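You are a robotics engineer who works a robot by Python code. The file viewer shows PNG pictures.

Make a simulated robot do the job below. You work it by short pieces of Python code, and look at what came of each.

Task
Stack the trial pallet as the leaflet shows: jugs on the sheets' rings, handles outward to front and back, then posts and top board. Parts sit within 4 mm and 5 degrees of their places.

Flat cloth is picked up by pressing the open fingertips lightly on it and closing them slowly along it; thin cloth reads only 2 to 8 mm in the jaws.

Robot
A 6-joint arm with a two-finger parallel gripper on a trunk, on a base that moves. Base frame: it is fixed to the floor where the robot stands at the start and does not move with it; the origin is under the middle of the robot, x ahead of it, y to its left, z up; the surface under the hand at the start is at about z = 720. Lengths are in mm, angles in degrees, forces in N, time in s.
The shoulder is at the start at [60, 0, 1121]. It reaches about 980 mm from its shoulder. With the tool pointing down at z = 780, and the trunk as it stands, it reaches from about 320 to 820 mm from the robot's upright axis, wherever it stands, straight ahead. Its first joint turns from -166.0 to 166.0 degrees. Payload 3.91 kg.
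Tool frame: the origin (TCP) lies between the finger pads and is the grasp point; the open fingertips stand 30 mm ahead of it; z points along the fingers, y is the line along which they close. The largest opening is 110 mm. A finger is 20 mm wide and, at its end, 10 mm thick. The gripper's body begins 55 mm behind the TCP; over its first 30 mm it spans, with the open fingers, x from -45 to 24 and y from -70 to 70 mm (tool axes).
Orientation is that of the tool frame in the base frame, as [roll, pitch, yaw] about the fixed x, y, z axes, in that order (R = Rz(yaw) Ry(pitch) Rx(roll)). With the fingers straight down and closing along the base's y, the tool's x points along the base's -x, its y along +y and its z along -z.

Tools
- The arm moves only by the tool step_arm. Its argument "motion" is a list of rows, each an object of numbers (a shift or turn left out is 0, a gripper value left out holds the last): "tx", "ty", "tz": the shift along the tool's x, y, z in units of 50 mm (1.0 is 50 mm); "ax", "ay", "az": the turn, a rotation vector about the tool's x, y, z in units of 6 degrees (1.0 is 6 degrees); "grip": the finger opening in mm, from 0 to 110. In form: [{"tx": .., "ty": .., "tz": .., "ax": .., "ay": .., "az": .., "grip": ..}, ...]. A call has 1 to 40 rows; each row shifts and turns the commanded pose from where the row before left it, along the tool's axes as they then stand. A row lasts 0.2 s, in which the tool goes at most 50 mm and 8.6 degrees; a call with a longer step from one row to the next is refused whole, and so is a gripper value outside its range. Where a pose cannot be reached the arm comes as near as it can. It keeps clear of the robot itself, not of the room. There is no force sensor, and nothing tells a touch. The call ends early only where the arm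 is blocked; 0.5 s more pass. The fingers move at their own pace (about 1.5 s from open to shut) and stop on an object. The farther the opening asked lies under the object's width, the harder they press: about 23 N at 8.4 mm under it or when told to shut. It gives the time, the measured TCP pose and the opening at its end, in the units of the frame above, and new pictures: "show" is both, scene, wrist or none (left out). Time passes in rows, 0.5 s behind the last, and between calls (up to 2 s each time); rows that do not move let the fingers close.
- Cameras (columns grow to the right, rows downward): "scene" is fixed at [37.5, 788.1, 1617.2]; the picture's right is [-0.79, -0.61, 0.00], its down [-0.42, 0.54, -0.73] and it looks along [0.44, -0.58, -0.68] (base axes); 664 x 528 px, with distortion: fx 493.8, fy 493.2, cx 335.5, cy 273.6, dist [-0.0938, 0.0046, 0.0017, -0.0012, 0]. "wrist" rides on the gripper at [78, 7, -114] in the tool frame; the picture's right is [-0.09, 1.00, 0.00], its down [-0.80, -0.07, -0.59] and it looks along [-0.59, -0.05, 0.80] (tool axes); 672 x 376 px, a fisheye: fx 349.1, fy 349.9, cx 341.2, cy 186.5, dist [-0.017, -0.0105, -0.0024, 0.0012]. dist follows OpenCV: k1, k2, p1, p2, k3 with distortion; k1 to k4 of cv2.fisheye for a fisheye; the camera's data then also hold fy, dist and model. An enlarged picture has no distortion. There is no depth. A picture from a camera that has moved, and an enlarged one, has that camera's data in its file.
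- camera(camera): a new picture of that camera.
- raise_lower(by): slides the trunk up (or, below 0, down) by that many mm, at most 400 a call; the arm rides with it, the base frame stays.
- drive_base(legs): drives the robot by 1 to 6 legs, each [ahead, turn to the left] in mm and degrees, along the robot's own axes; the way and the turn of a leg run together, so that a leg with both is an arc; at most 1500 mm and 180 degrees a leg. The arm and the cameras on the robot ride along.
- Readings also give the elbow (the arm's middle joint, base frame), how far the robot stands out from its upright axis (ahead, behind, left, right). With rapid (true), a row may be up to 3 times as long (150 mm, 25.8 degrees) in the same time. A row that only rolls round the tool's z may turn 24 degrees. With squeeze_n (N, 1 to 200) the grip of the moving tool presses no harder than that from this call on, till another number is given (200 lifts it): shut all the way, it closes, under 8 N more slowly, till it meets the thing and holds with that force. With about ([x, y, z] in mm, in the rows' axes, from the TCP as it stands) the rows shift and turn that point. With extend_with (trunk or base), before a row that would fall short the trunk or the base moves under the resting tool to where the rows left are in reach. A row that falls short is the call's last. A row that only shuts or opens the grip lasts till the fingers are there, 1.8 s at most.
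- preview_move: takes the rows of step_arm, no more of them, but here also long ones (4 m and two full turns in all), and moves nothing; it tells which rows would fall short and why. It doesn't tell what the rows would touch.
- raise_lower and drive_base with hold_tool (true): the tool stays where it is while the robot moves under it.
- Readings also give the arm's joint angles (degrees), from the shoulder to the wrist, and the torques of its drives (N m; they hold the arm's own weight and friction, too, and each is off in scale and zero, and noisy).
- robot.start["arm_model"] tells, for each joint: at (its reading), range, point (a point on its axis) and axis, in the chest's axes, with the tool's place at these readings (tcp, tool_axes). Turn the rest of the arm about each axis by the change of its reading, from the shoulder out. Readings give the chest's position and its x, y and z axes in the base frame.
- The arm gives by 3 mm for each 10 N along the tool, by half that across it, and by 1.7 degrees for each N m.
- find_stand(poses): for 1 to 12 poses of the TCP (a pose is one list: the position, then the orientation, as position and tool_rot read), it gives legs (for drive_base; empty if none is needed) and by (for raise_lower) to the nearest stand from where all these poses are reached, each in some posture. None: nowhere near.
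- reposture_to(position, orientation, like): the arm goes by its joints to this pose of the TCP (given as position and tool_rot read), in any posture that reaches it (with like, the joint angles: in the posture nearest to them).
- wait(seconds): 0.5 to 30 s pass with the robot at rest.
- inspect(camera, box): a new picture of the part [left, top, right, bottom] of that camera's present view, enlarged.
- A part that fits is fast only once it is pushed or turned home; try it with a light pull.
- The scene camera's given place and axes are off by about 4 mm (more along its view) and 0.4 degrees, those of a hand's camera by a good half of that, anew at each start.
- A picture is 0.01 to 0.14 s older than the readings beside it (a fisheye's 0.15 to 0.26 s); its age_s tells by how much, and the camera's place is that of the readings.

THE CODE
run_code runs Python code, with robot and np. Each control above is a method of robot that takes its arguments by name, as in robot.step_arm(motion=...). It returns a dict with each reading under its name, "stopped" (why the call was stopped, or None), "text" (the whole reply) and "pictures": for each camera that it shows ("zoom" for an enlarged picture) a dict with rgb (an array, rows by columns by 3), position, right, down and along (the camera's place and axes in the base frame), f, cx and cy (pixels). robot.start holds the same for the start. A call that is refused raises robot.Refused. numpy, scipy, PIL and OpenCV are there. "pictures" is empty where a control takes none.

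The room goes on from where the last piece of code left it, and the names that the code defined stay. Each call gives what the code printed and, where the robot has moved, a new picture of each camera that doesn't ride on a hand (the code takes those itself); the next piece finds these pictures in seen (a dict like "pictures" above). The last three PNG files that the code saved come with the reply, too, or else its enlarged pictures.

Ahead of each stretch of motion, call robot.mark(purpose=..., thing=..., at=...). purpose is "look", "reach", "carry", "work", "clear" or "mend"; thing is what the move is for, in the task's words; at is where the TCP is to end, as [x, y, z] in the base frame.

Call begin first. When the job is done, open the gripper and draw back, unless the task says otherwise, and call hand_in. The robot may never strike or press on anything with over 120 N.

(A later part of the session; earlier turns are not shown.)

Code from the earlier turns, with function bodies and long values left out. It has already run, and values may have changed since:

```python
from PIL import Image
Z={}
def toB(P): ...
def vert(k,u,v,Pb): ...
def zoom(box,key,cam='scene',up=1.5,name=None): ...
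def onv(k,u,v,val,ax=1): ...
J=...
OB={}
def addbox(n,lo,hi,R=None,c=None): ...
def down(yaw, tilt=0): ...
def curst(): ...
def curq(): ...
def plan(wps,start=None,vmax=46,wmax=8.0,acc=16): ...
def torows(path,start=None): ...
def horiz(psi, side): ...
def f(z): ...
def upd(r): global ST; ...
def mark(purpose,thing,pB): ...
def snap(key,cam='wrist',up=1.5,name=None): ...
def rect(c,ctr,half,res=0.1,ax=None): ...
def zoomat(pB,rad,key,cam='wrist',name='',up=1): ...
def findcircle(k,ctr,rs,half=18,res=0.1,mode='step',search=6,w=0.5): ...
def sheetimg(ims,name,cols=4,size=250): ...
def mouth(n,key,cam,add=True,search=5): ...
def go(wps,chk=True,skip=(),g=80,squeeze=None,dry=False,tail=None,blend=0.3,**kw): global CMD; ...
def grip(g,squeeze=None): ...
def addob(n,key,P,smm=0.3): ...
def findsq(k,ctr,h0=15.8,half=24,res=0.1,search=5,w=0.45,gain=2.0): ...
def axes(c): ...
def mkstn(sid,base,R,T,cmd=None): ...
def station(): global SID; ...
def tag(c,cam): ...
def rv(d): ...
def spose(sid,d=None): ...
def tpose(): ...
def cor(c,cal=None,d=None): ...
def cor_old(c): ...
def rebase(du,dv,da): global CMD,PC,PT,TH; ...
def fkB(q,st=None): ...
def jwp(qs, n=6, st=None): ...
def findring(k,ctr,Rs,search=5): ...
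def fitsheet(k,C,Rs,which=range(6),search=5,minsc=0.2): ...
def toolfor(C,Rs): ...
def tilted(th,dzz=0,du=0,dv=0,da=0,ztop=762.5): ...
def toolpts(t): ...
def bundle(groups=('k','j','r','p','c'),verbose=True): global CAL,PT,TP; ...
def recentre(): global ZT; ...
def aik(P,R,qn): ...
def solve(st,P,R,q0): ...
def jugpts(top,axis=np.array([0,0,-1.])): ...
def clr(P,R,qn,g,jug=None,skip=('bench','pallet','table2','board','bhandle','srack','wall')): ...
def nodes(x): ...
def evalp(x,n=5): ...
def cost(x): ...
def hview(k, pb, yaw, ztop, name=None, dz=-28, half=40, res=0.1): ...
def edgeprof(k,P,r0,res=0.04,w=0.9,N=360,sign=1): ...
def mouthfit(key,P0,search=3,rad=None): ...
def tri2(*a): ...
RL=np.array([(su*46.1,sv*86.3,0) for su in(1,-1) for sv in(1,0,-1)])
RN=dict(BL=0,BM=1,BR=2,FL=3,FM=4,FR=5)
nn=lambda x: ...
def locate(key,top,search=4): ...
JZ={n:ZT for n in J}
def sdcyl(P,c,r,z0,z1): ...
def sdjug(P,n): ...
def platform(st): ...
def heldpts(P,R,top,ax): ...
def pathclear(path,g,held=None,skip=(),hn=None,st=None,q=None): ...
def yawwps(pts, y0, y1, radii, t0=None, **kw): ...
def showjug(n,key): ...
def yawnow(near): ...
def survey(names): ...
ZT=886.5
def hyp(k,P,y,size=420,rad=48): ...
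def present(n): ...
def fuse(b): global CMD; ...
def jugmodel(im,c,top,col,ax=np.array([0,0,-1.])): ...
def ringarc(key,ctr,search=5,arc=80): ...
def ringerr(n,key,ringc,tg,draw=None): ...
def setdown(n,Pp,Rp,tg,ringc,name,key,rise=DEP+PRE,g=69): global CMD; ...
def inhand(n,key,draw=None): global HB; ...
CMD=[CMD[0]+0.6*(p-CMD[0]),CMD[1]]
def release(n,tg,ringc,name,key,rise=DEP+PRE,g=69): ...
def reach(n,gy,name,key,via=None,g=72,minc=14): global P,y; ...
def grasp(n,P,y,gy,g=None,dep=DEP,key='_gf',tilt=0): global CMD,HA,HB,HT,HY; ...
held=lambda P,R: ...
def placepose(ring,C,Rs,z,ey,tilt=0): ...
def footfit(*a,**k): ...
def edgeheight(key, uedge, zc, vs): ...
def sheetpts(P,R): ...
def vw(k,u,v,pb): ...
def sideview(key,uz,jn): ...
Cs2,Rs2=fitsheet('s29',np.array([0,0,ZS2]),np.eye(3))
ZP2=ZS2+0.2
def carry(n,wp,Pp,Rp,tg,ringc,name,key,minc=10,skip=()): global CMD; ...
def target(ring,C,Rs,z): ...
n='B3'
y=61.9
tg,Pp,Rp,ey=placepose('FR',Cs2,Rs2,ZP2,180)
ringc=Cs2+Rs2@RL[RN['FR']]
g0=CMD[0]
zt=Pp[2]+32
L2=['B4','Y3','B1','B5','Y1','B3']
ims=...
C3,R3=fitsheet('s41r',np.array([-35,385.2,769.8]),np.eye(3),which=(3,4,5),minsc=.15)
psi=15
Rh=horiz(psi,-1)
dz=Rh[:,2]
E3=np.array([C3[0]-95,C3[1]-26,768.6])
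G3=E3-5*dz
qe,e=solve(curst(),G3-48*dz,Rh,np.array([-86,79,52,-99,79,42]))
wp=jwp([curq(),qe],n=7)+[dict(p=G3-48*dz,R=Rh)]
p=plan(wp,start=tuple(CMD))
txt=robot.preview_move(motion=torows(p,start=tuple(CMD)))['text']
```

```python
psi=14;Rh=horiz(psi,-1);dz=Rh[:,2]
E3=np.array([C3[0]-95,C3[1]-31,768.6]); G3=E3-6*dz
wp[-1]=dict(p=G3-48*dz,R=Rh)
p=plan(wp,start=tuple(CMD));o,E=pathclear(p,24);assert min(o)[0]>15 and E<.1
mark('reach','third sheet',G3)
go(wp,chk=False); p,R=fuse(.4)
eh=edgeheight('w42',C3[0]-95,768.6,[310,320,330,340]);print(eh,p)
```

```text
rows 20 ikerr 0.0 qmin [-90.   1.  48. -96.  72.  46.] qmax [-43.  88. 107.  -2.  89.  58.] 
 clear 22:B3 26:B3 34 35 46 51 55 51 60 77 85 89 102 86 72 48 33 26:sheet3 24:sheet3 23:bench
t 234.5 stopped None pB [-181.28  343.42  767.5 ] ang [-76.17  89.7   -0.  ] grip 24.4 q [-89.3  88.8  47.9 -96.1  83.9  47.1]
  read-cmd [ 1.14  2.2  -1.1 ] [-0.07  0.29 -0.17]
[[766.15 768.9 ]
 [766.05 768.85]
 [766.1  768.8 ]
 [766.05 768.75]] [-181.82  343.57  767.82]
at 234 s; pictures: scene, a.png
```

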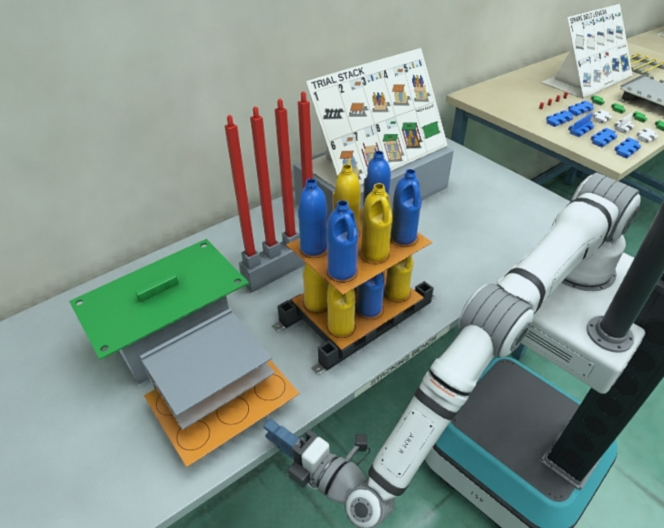

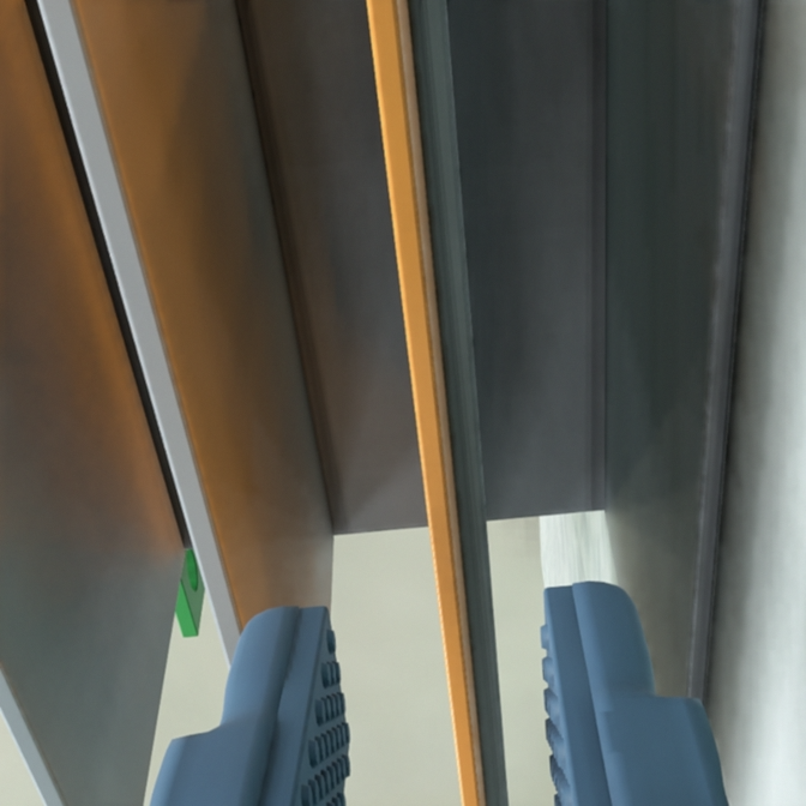

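```python
import inspect as _i
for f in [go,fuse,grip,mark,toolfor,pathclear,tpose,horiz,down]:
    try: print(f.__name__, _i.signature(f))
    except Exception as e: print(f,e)
print(CMD, tpose(), curq(), G3, dz)
print(list(OB.keys()))
snap('w0','wrist',2,'w0.png') if False else None
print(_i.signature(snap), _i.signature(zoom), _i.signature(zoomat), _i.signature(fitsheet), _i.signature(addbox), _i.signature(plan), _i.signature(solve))
```

```text
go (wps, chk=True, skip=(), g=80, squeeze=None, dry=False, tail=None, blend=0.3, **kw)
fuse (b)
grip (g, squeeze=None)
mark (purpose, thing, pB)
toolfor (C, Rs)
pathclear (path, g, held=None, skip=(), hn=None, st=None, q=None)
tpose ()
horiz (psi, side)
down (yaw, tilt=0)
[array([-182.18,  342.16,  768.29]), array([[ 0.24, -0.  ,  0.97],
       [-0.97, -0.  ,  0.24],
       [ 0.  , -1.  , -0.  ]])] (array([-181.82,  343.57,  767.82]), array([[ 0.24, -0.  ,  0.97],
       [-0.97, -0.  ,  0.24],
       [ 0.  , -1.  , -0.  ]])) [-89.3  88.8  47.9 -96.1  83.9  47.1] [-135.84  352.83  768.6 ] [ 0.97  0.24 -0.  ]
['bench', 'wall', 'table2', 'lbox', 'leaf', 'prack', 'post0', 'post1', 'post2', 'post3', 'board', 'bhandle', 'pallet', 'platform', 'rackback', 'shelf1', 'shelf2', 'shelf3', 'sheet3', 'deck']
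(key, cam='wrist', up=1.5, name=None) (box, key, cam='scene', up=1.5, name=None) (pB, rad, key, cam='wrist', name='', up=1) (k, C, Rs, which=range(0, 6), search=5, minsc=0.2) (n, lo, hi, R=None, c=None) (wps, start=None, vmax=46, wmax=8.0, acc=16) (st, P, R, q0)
at 234 s; pictures: none, as the robot has not moved
```

```python
snap('w0','wrist',2,'w0.png')
snap('s0','scene',2,'s0.png')
print(C3,R3,E3,G3)
print(OB['deck'],OB['sheet3'])
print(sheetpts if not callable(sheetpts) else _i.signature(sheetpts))
```

```text
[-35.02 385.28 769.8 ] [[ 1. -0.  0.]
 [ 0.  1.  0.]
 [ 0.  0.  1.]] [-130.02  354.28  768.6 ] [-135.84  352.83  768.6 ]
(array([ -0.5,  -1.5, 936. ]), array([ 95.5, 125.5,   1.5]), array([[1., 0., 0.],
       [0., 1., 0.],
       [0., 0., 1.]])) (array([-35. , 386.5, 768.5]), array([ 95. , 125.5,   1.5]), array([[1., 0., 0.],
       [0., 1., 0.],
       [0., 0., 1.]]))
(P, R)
at 234 s; pictures: w0.png, s0.png
```

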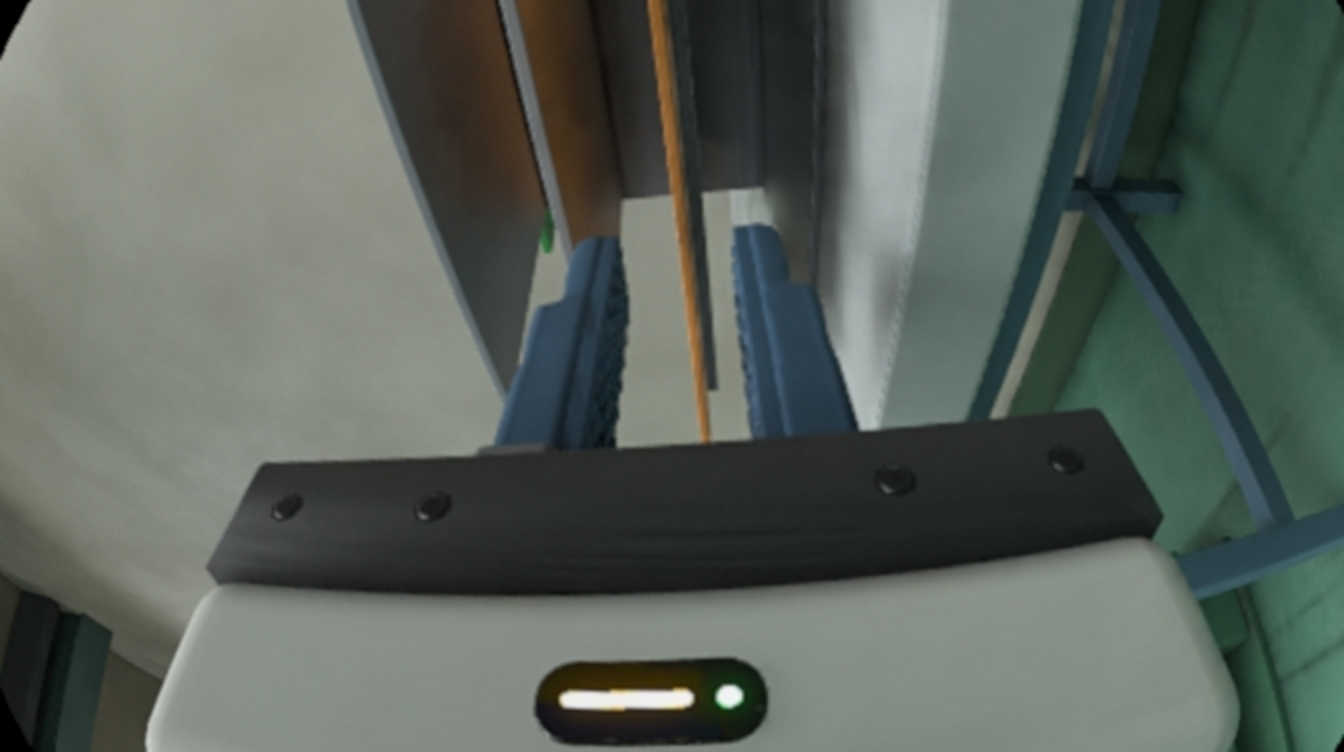

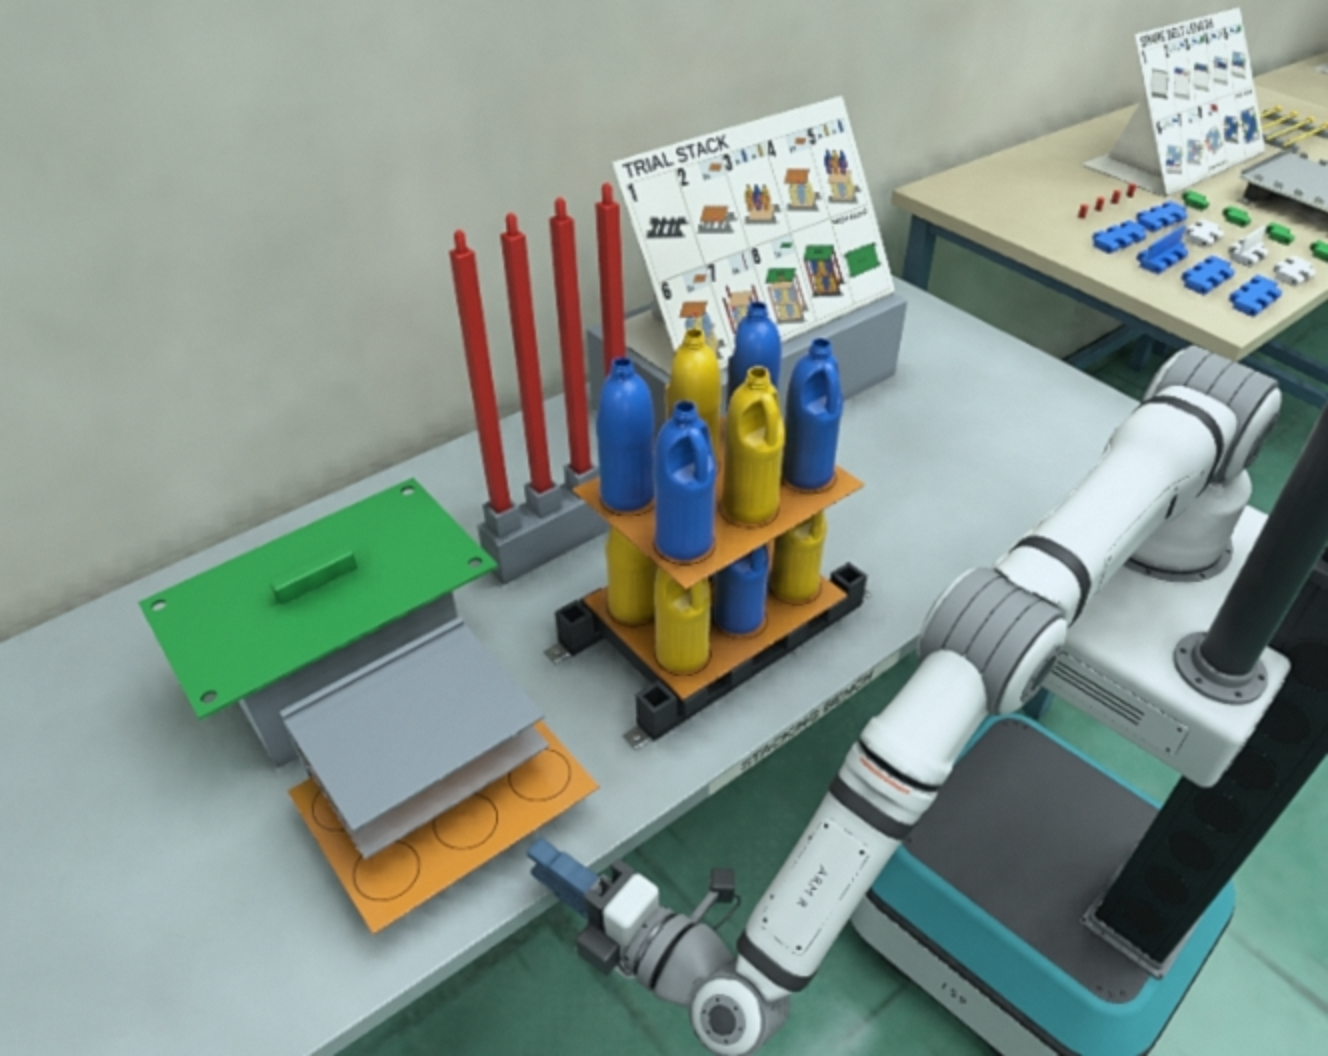

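```python
G3[2]=768.0
mark('reach','third sheet',G3)
r=go([dict(p=G3-25*dz,R=Rh,v=25),dict(p=G3,R=Rh,v=18)],chk=False); fuse(.5)
print(tpose()[0], CMD[0])
snap('w1','wrist',2,'w1.png')
```

```text
t 235.7 stopped None pB [-136.49  353.05  767.9 ] ang [-87.58  89.49  11.31] grip 24.4 q [-85.5  89.7  45.6 -98.6  81.1  46. ]
  read-cmd [-0.64  0.22 -0.1 ] [-0.02  0.51 -0.27]
[-136.27  353.03  768.12] [-136.06  352.93  768.06]
at 236 s; pictures: scene, w1.png
```

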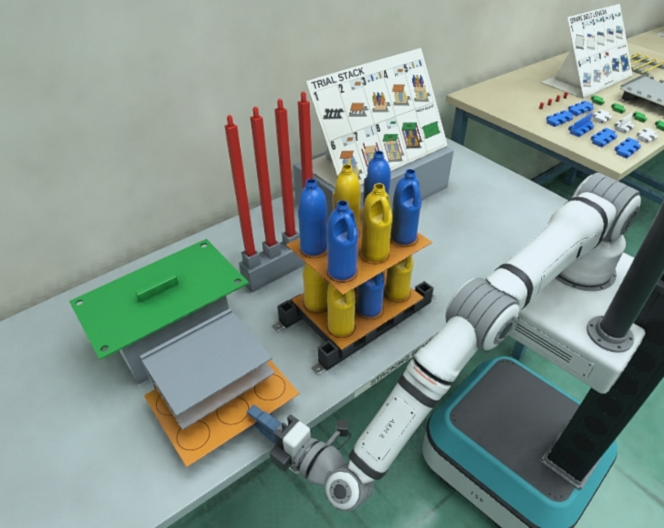

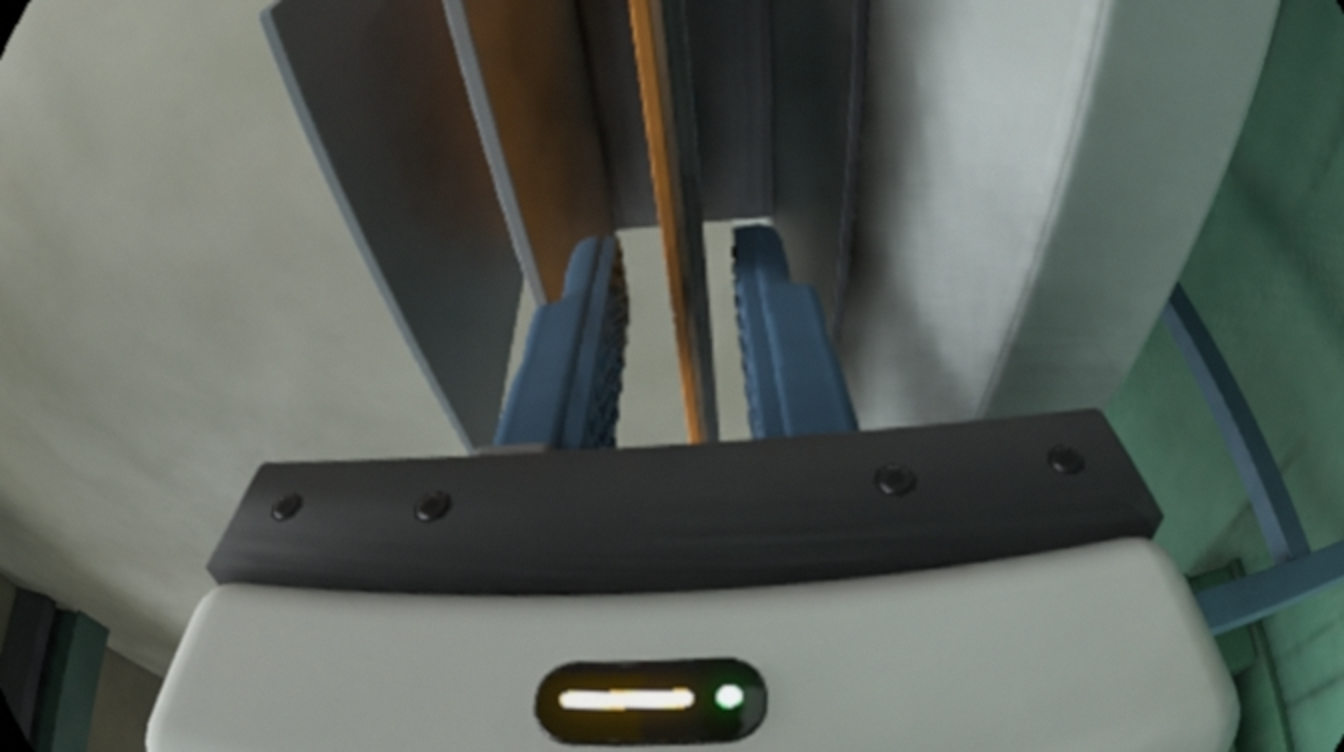

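```python
grip(0,squeeze=200)
pt,Rt=tpose(); print(pt)
HR_=Rh.T@R3; HP=Rh.T@(np.r_[C3[:2],pt[2]+1.2]-pt)
print(HP)
g0=CMD[0].copy()
Ph,Rp=toolfor(np.array([0,0,1104.6+2.4+12]),np.eye(3))
print(Ph,Rp)
W=[dict(p=g0+[-6,0,14],R=Rh,v=12),
   dict(p=g0+[-176,-85,17],R=Rh,r=8),
   dict(p=np.array([-310,150,1150.]),R=Rp,r=60),
   dict(p=Ph+[-25,25,22],R=Rp,r=20),
   dict(p=Ph,R=Rp,v=20)]
path=plan(W,start=tuple(CMD))
print(len(path))
for p in path: print(np.round(p[0],1))
print(pathclear(path,3,sheetpts,skip=('sheet3',)))
```

```text
t 236.4 stopped None pB [-136.44  353.27  768.  ] ang [-94.59  89.68  18.42] grip 2.0 q [-85.5  89.8  45.4 -98.7  81.1  45.9]
[-136.27  353.24  768.18]
[ -6.59  -1.2  105.99]
[-101.26  -32.02 1117.8 ] [[ 0.24 -0.    0.97]
 [-0.97 -0.    0.24]
 [ 0.   -1.   -0.  ]]
23
[-140.3  352.7  776.8]
[-151.   348.2  781.1]
[-172.7  337.6  782.6]
[-208.   320.   783.2]
[-248.3  299.8  783.9]
[-288.6  279.6  784.6]
[-311.9  261.3  805.5]
[-311.7  247.5  848.4]
[-311.5  233.6  891.3]
[-311.2  219.7  934.2]
[-311.   205.9  977.2]
[-310.7  192.  1020.1]
[-310.5  178.1 1063. ]
[-309.6  163.7 1105.7]
[-294.3  139.7 1139.4]
[-262.6  109.5 1147.4]
[-228.4   80.2 1145.5]
[-194.1   51.  1143.6]
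[-160.1   21.9 1141.7]
[-134.4   -0.2 1139.7]
[-119.6  -13.8 1133.3]
[-107.6  -25.6 1123.4]
[-101.3  -32.  1117.8]
rows 23 ikerr 0.0 qmin [-105.    9.   47. -106.   81.   46.] qmax [-80.  89. 144. -85.  95.  64.] 
 clear 4:rackback 13:shelf3 14:shelf3 15:shelf3 16:shelf3 17:shelf3 28:shelf2 28:shelf1 41 18:deck 43 39 38 44 52 42 40 38 36 34 28:Y1 18:Y1 12:Y3
([(4, 'rackback'), (13, 'shelf3'), (14, 'shelf3'), (15, 'shelf3'), (16, 'shelf3'), (17, 'shelf3'), (28, 'shelf2'), (28, 'shelf1'), (41, 'shelf1'), (18, 'deck'), (43, 'deck'), (39, 'B5'), (38, 'B5'), (44, 'B5'), (52, 'B5'), (42, 'B5'), (40, 'B5'), (38, 'B5'), (36, 'Y3'), (34, 'B5'), (28, 'Y1'), (18, 'Y1'), (12, 'Y3')], 0)
at 236 s; pictures: scene
```

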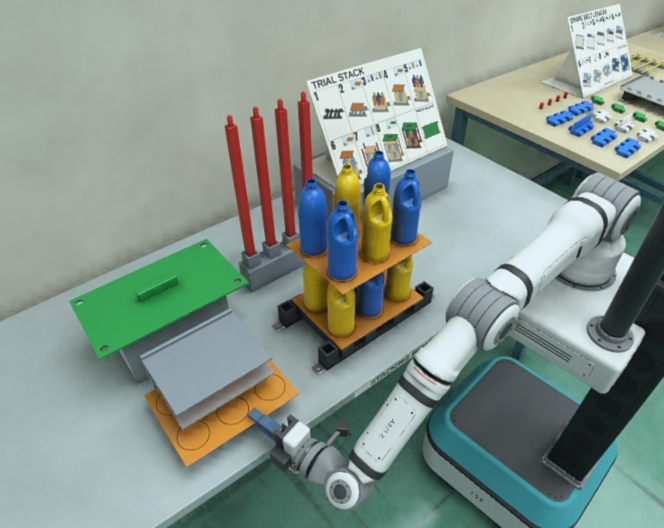

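```python
W=[dict(p=g0+[-6,0,14],R=Rh,v=12),
   dict(p=g0+[-180,-85,17],R=Rh,r=8),
   dict(p=np.array([-316,175,1150.]),R=Rp,r=60),
   dict(p=Ph+[-25,25,22],R=Rp,r=20),
   dict(p=Ph,R=Rp,v=20)]
path=plan(W,start=tuple(CMD))
print(pathclear(path,3,sheetpts,skip=('sheet3',))[1])
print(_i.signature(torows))
try:
    rows=torows(path)
    print(len(rows))
    print(robot.preview_move(motion=rows)['text'])
except Exception as e: print('err',e)
st=curst(); q=curq()
for p in path[-10:]:
    s=solve(st,p[0],p[1],q); q=s[0] if isinstance(s,tuple) else s
    print(np.round(p[0]),np.round(q,1))
```

```text
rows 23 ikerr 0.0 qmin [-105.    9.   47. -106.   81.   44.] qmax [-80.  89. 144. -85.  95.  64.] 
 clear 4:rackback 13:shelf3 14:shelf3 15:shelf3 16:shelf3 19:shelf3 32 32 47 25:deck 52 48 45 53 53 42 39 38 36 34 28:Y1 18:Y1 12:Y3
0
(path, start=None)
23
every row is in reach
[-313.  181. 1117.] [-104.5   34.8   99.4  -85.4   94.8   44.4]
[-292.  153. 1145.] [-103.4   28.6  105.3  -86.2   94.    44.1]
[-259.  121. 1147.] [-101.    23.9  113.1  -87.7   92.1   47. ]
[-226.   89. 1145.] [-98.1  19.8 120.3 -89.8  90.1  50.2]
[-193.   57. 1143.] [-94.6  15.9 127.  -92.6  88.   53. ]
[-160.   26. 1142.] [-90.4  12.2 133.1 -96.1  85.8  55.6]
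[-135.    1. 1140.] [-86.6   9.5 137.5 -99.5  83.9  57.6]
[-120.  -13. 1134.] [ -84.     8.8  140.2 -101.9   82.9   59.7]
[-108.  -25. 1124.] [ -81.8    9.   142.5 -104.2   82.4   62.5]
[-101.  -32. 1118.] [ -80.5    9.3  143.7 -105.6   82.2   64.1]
at 236 s; pictures: scene
```

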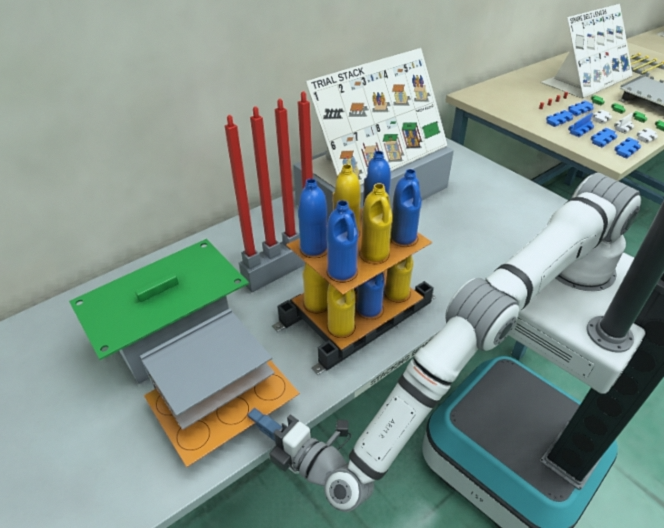

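```python
mark('carry','third sheet',Ph+[0,0,-12])
r=go(W,chk=False); fuse(.5)
del OB['sheet3']
pt,Rt=tpose(); print(pt, Ph)
snap('s1','scene',2,'s1.png')
snap('w1','wrist',2,'w1.png')
```

```text
t 241.4 stopped None pB [-100.36  -32.29 1115.3 ] ang [-120.82   90.14   44.85] grip 2.0 q [ -80.5    9.3  144.1 -105.8   82.3   64.4]
  read-cmd [ 0.9  -0.27 -2.5 ] [-0.07 -0.12  0.04]
[-100.42  -31.97 1116.6 ] [-101.26  -32.02 1117.8 ]
at 241 s; pictures: scene, s1.png, w1.png
```

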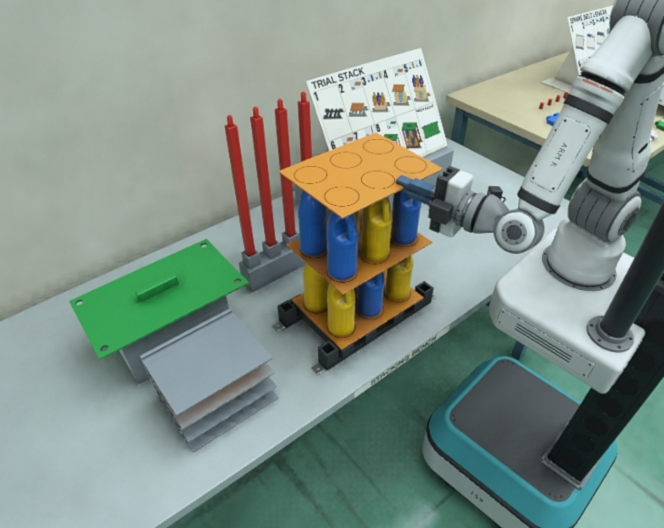

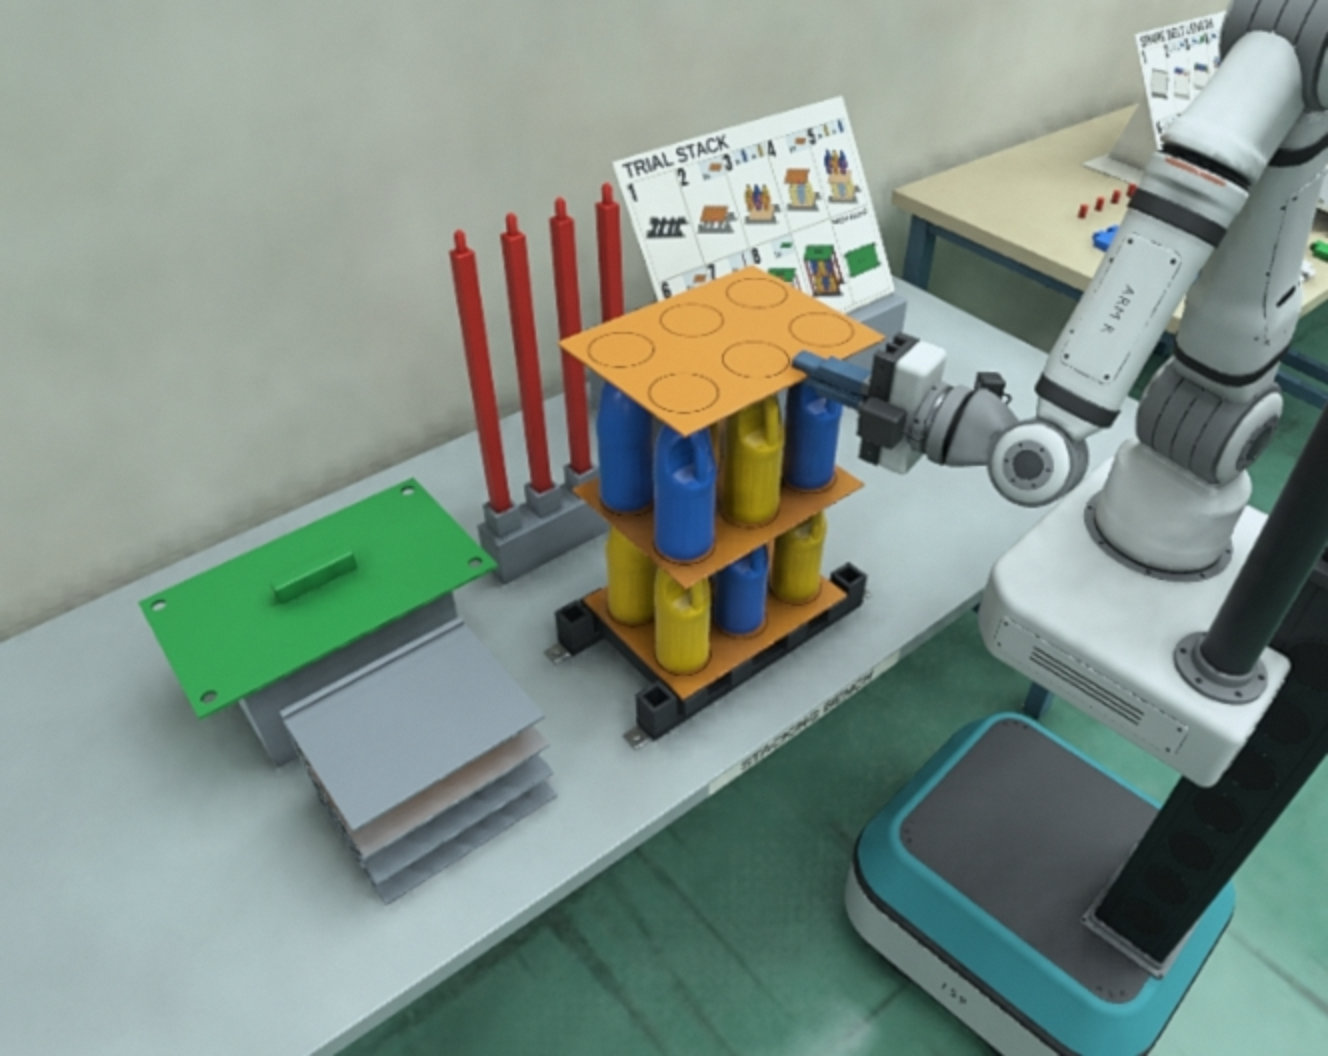

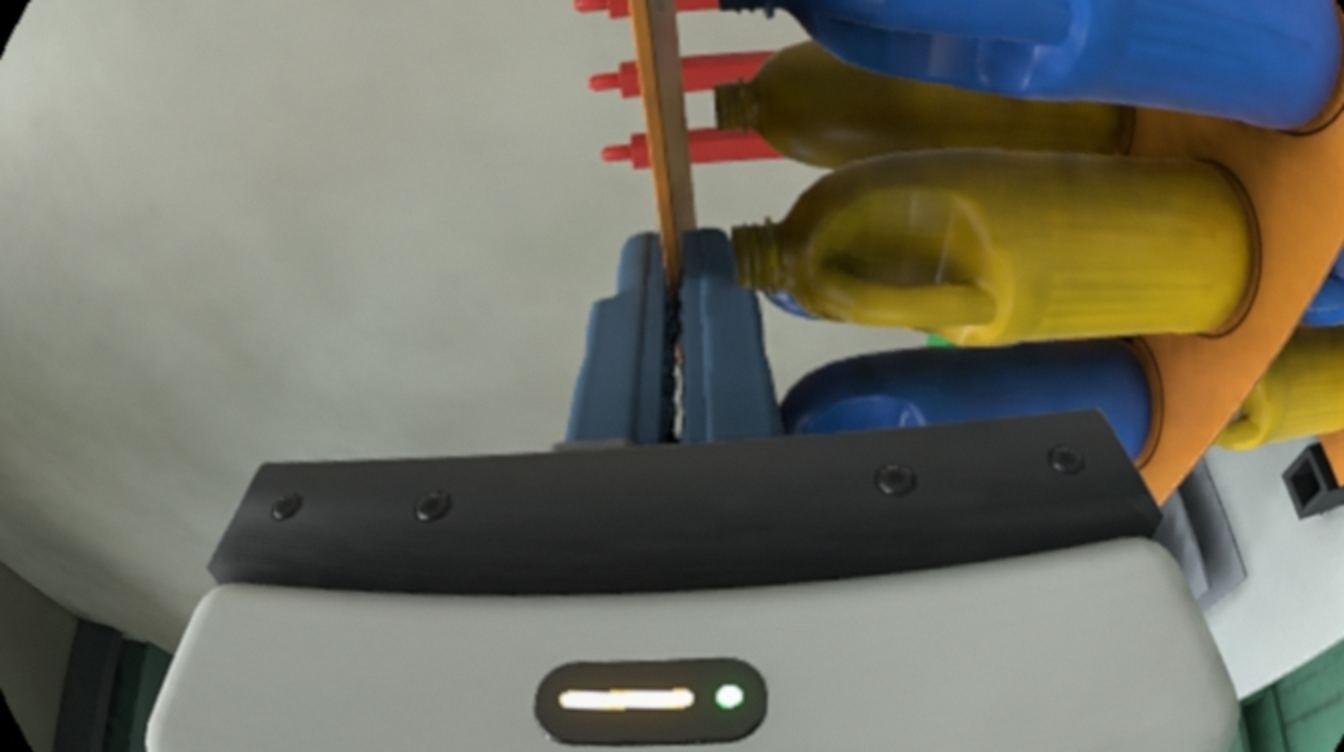

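```python
pt,Rt=tpose()
Cp=pt+Rt@HP; Rs=Rt@HR_
print(Cp, Rs)
zoom([270,120,450,230],'sz','scene',1.5,'sz.png')
res=fitsheet('sz',Cp,Rs); print(res)
zoom([290,0,470,180],'wz','wrist',1.5,'wz.png')
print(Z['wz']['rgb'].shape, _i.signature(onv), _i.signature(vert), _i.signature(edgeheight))
```

```text
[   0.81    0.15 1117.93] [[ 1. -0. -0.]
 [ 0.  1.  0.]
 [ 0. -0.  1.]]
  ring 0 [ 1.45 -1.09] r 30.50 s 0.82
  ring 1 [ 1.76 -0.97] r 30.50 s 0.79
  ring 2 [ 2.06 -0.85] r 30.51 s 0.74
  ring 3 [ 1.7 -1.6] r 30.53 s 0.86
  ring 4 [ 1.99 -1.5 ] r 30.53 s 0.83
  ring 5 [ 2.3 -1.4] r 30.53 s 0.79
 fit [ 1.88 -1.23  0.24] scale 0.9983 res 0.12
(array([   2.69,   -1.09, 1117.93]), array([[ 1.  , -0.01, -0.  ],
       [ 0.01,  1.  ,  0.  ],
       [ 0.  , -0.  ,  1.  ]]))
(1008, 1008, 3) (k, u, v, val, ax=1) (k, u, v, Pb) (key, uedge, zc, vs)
at 241 s; pictures: sz.png, wz.png
```

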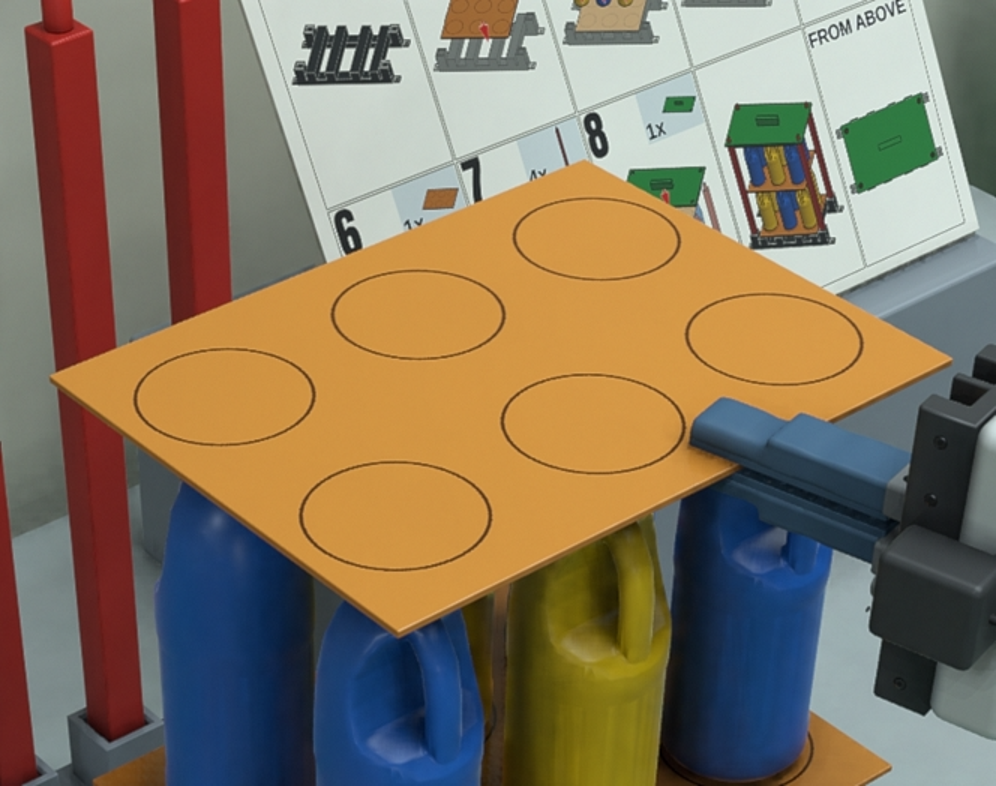

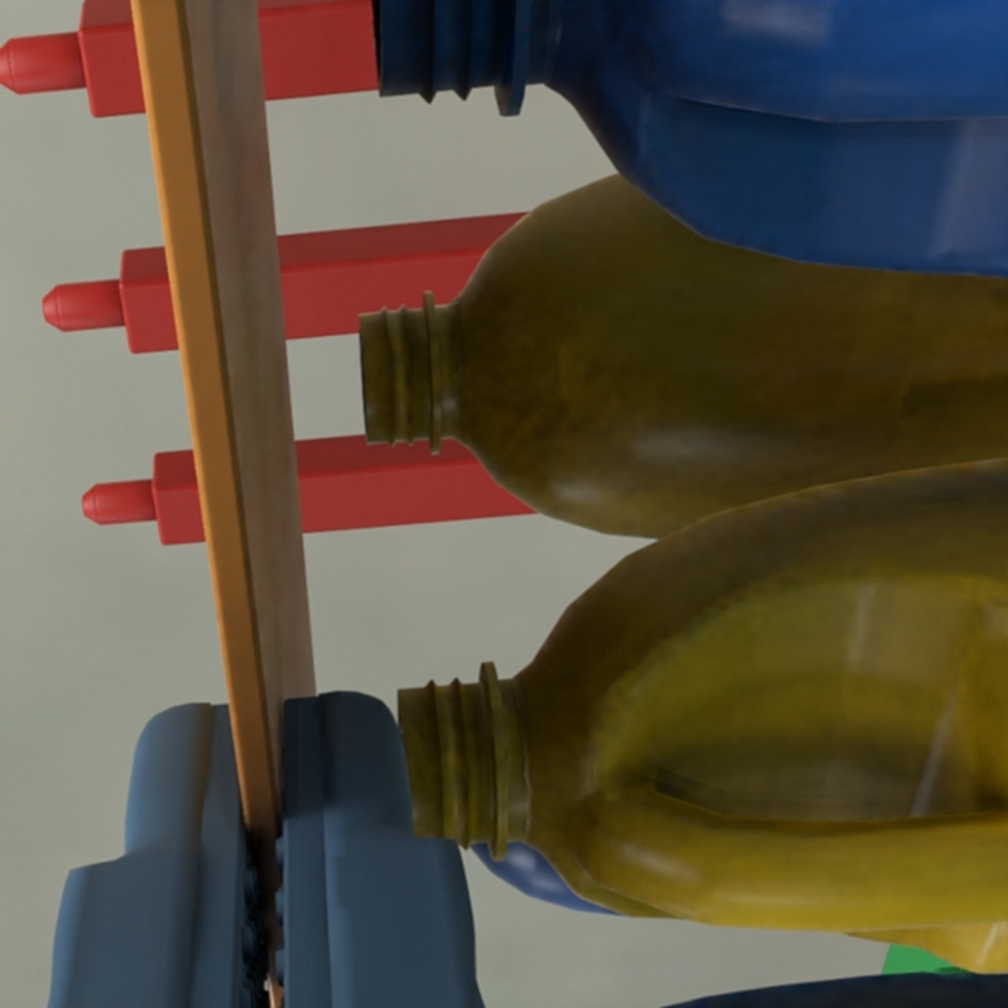

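```python
im=Z['wz']['rgb'].astype(float)
def trans(row,x0,x1):
    seg=im[row-2:row+3,x0:x1].mean(0)
    d=np.linalg.norm(np.diff(seg,axis=0),axis=1)
    from scipy.ndimage import gaussian_filter1d as gf
    d=gf(d,1.2); i=np.argmax(d); 
    w=d[max(i-3,0):i+4]; return x0+0.5+ (np.arange(max(i-3,0),max(i-3,0)+len(w))*w).sum()/w.sum()
for row in [160,200,400,600,650]:
    xa=trans(row,int(133+row*0.135-12),int(133+row*0.135+12))
    xb=trans(row,int(185+row*0.118-10),int(185+row*0.118+10))
    xc=trans(row,int(258+row*0.08-10),int(258+row*0.08+10))
    print(row,round(xa,1),round(xb,1),round(xc,1), onv('wz',xa,row,-93,0),onv('wz',xb,row,-93,0),onv('wz',xc,row,97,0))
print(vert('wz',378,50,np.array([-45-10,-80,1100])),vert('wz',362,380,np.array([45-10,0,1100])),vert('wz',398,700,np.array([-45-7,0-7,1100])))
print(Z['wz']['position'], toB(np.array(Z['wz']['position'])))
```

```text
160 152.7 194.7 269.4 [ -93.    -92.98 1118.21] [ -93.    -92.76 1115.77] [  97.    -14.12 1115.35]
200 158.5 199.8 272.9 [ -93.    -90.71 1118.19] [ -93.    -90.48 1115.75] [  97.     -7.55 1115.33]
400 186.5 223.8 290.2 [ -93.    -77.97 1118.15] [ -93.    -77.74 1115.73] [  97.     29.28 1115.26]
600 219.3 254.3 307.7 [ -93.    -62.35 1117.76] [ -93.    -62.1  1115.23] [  97.     74.34 1115.14]
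650 226.1 259.7 312.2 [ -93.    -57.9  1117.75] [ -93.    -57.65 1115.25] [  97.     87.22 1115.1 ]
[ -53.74  -83.51 1103.16] [  38.23   -5.86 1103.15] [ -46.34  -13.95 1103.11]
[ 281.4   24.5 1110. ] [-191.79 -134.72 1110.  ]
at 241 s; pictures: none, as the robot has not moved
```

```python
print(fitsheet('sz',np.array([Cp[0],Cp[1],1119.3]),Rs))
pt,Rt=tpose(); print(pt,CMD[0])
tgt=CMD[0]+np.array([-2.2,-0.4,-11.6])
mark('carry','third sheet',tgt)
r=go([dict(p=tgt,R=CMD[1].copy(),v=6)],chk=False); fuse(.5)
print(tpose()[0])
zoom([270,120,450,230],'sz','scene',1.5,'sz.png')
res=fitsheet('sz',np.array([0,0,1107.8]),np.eye(3)); print(res)
zoom([290,0,470,180],'wz','wrist',1.5,'wz.png')
```

```text
ring 0 [-0.36  0.18] r 30.42 s 0.82
  ring 1 [-0.05  0.55] r 30.42 s 0.79
  ring 2 [0.25 0.91] r 30.43 s 0.74
  ring 3 [ 0.15 -0.32] r 30.45 s 0.86
  ring 4 [0.43 0.02] r 30.44 s 0.83
  ring 5 [0.74 0.34] r 30.44 s 0.79
 fit [0.19 0.28 0.24] scale 0.9956 res 0.13
(array([   1.  ,    0.43, 1119.3 ]), array([[ 1.  , -0.01, -0.  ],
       [ 0.01,  1.  ,  0.  ],
       [ 0.  , -0.  ,  1.  ]]))
[-100.42  -31.97 1116.6 ] [-100.84  -32.   1117.2 ]
t 242.3 stopped None pB [-103.3   -33.31 1106.8 ] ang [-120.82   90.14   44.85] grip 2.0 q [ -80.9   11.1  144.5 -105.8   83.1   66.5]
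  read-cmd [-0.26 -0.92  1.2 ] [-0.05 -0.08  0.01]
[-102.54  -32.85 1106.05]
  ring 0 [ 0.08 -1.07] r 30.56 s 0.83
  ring 1 [ 0.46 -0.93] r 30.56 s 0.79
  ring 2 [ 0.83 -0.8 ] r 30.57 s 0.75
  ring 3 [ 0.09 -1.42] r 30.56 s 0.86
  ring 4 [ 0.47 -1.29] r 30.56 s 0.83
  ring 5 [ 0.82 -1.13] r 30.56 s 0.79
 fit [ 0.46 -1.11  0.24] scale 0.9989 res 0.07
(array([   0.46,   -1.11, 1107.8 ]), array([[ 1., -0.,  0.],
       [ 0.,  1.,  0.],
       [ 0.,  0.,  1.]]))
at 242 s; pictures: scene, sz.png, wz.png
```

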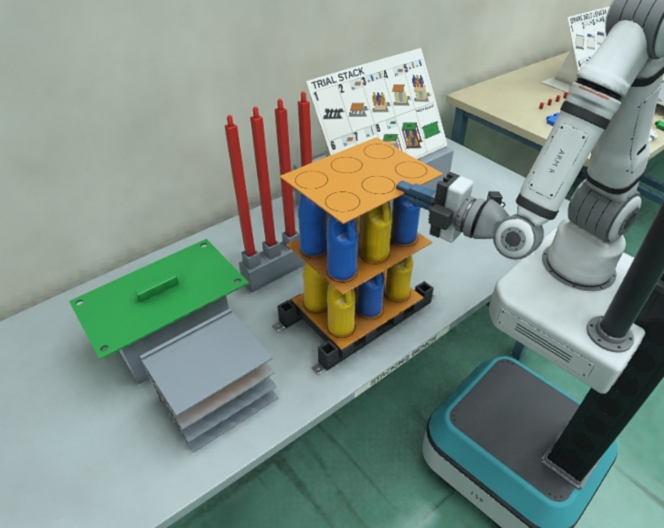

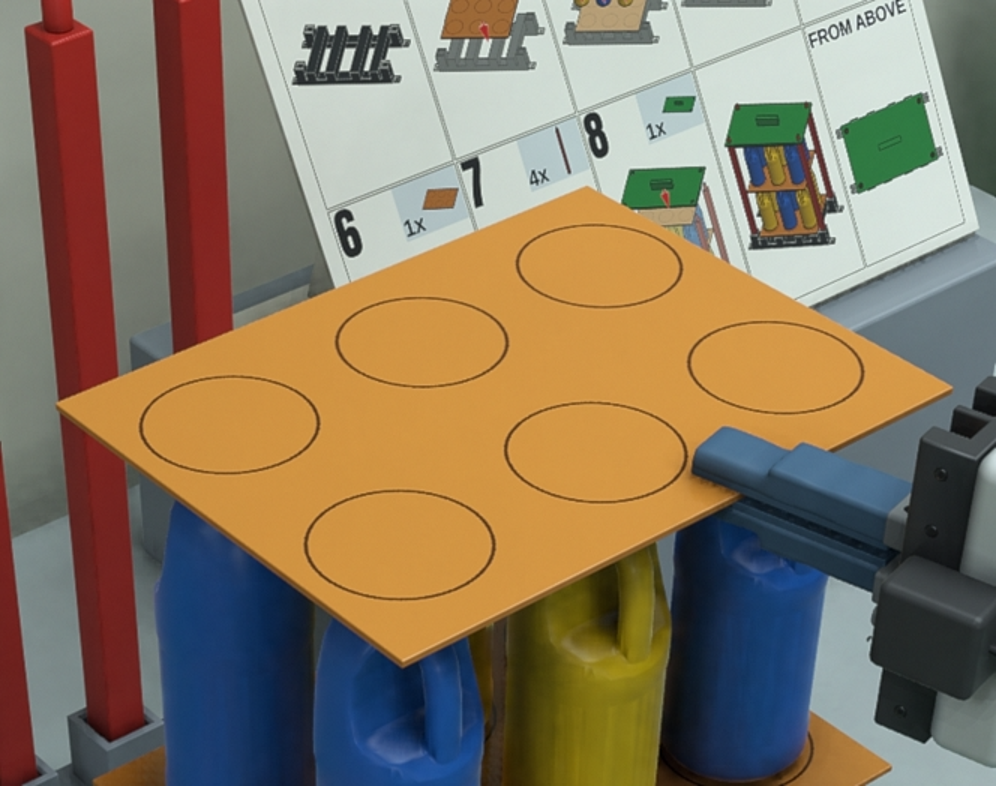

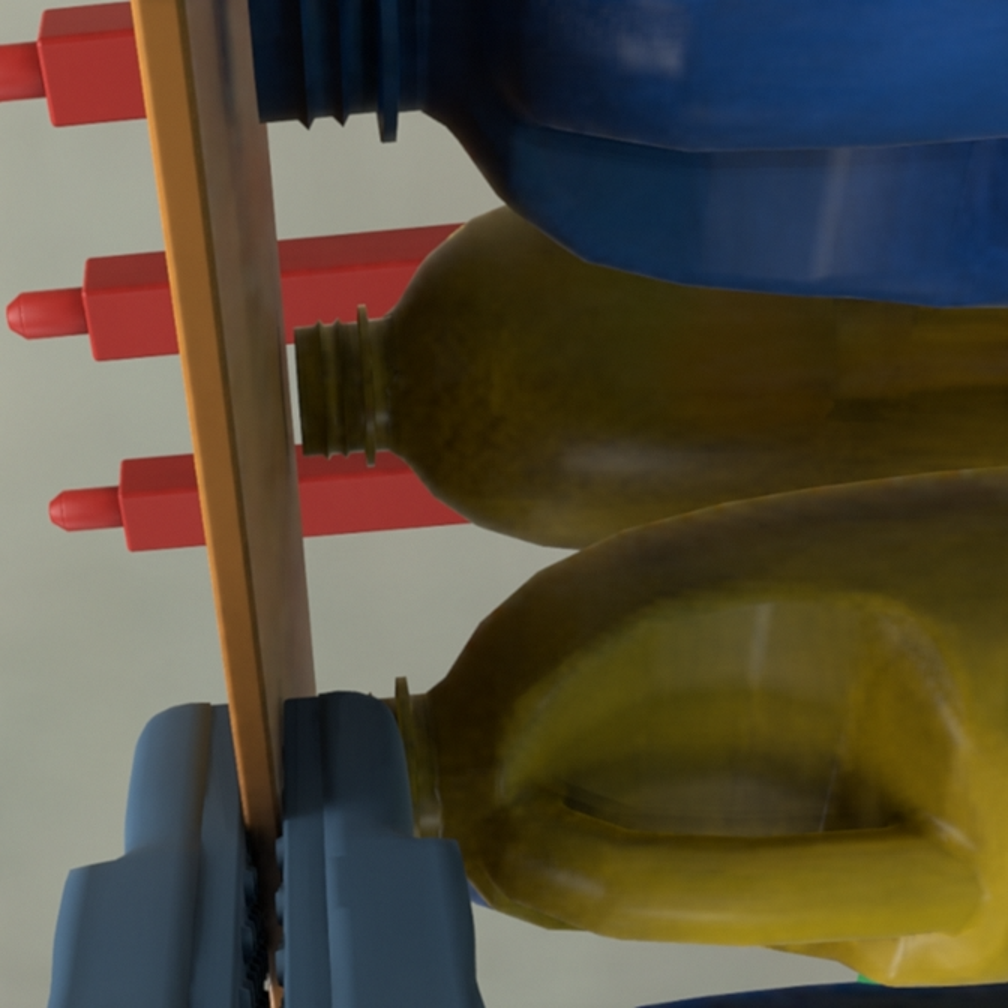

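```python
im=Z['wz']['rgb'].astype(float)
for row in [160,200,400,600,650]:
    xa=trans(row,int(133+row*0.135-12),int(133+row*0.135+12))
    xb=trans(row,int(185+row*0.118-10),int(185+row*0.118+10))
    xc=trans(row,int(258+row*0.08-6),int(258+row*0.08+4))
    print(row,round(xa,1),round(xb,1),round(xc,1), onv('wz',xa,row,-94.5,0),onv('wz',xb,row,-94.5,0),onv('wz',xc,row,95.5,0))
print(vert('wz',252,60,np.array([-45-7,-80-7,1100])),vert('wz',297.5,380,np.array([45,0,1100])))
```

```text
160 152.7 194.8 269.5 [ -94.5   -93.6  1107.69] [ -94.5   -93.37 1105.24] [  95.5   -14.71 1104.81]
200 158.6 199.8 272.9 [ -94.5   -91.31 1107.67] [ -94.5   -91.08 1105.22] [  95.5    -8.12 1104.81]
400 186.5 223.7 290.1 [ -94.5   -78.49 1107.64] [ -94.5   -78.25 1105.21] [  95.5    28.79 1104.78]
600 219.3 247.7 307.4 [ -94.5   -62.77 1107.25] [ -94.5   -62.57 1105.19] [  95.5    73.94 1104.72]
650 221.7 260.1 311.5 [ -94.5   -58.32 1107.57] [ -94.5   -58.04 1104.7 ] [  95.5    86.84 1104.77]
[ -53.22  -83.6  1102.43] [  46.16   -2.11 1102.35]
at 242 s; pictures: none, as the robot has not moved
```

```python
tgt=CMD[0]+np.array([1.1,0,-2.3])
r=go([dict(p=tgt,R=CMD[1].copy(),v=4)],chk=False); fuse(.5)
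print(tpose()[0])
zoom([290,0,470,180],'wz','wrist',1.5,'wz.png')
im=Z['wz']['rgb'].astype(float)
for row in [160,200,400]:
    xa=trans(row,int(133+row*0.135-12),int(133+row*0.135+12))
    xb=trans(row,int(185+row*0.118-10),int(185+row*0.118+10))
    xc=trans(row,int(258+row*0.08-6),int(258+row*0.08+4))
    print(row,round(xa,1),round(xb,1),round(xc,1), onv('wz',xa,row,-94.5,0),onv('wz',xb,row,-94.5,0),onv('wz',xc,row,95.5,0))
zoom([270,120,450,230],'sz','scene',1.5,'sz.png')
res=fitsheet('sz',np.array([0,0,1107.5]),np.eye(3)); print(res)
```

```text
t 242.8 stopped None pB [-102.08  -31.99 1103.7 ] ang [-75.97  90.6    0.  ] grip 2.0 q [ -80.6   11.5  144.6 -106.2   83.5   67.1]
  read-cmd [-0.39  0.64  0.17] [ 0.17 -0.51  0.  ]
[-101.8   -32.69 1104.5 ]
160 153.5 195.2 269.2 [ -94.5   -93.74 1105.94] [ -94.5   -93.52 1103.52] [  95.5   -14.83 1104.44]
200 159.3 199.8 272.6 [ -94.5   -91.47 1105.92] [ -94.5   -91.25 1103.53] [  95.5    -8.26 1104.46]
400 186.6 223.8 287.7 [ -94.5   -78.75 1105.96] [ -94.5   -78.52 1103.55] [  95.5    28.52 1104.91]
  ring 0 [ 2.29 -2.01] r 30.75 s 0.80
  ring 1 [ 2.42 -1.79] r 30.73 s 0.75
  ring 2 [ 2.54 -1.5 ] r 30.71 s 0.70
  ring 3 [ 1.25 -1.7 ] r 30.69 s 0.84
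  ring 4 [ 1.4  -1.36] r 30.66 s 0.80
  ring 5 [ 1.58 -0.92] r 30.63 s 0.75
 fit [ 1.91 -1.55 -0.01] scale 1.0007 res 0.67
(array([   1.91,   -1.55, 1107.5 ]), array([[ 1.,  0.,  0.],
       [-0.,  1.,  0.],
       [ 0.,  0.,  1.]]))
at 243 s; pictures: scene, wz.png, sz.png
```

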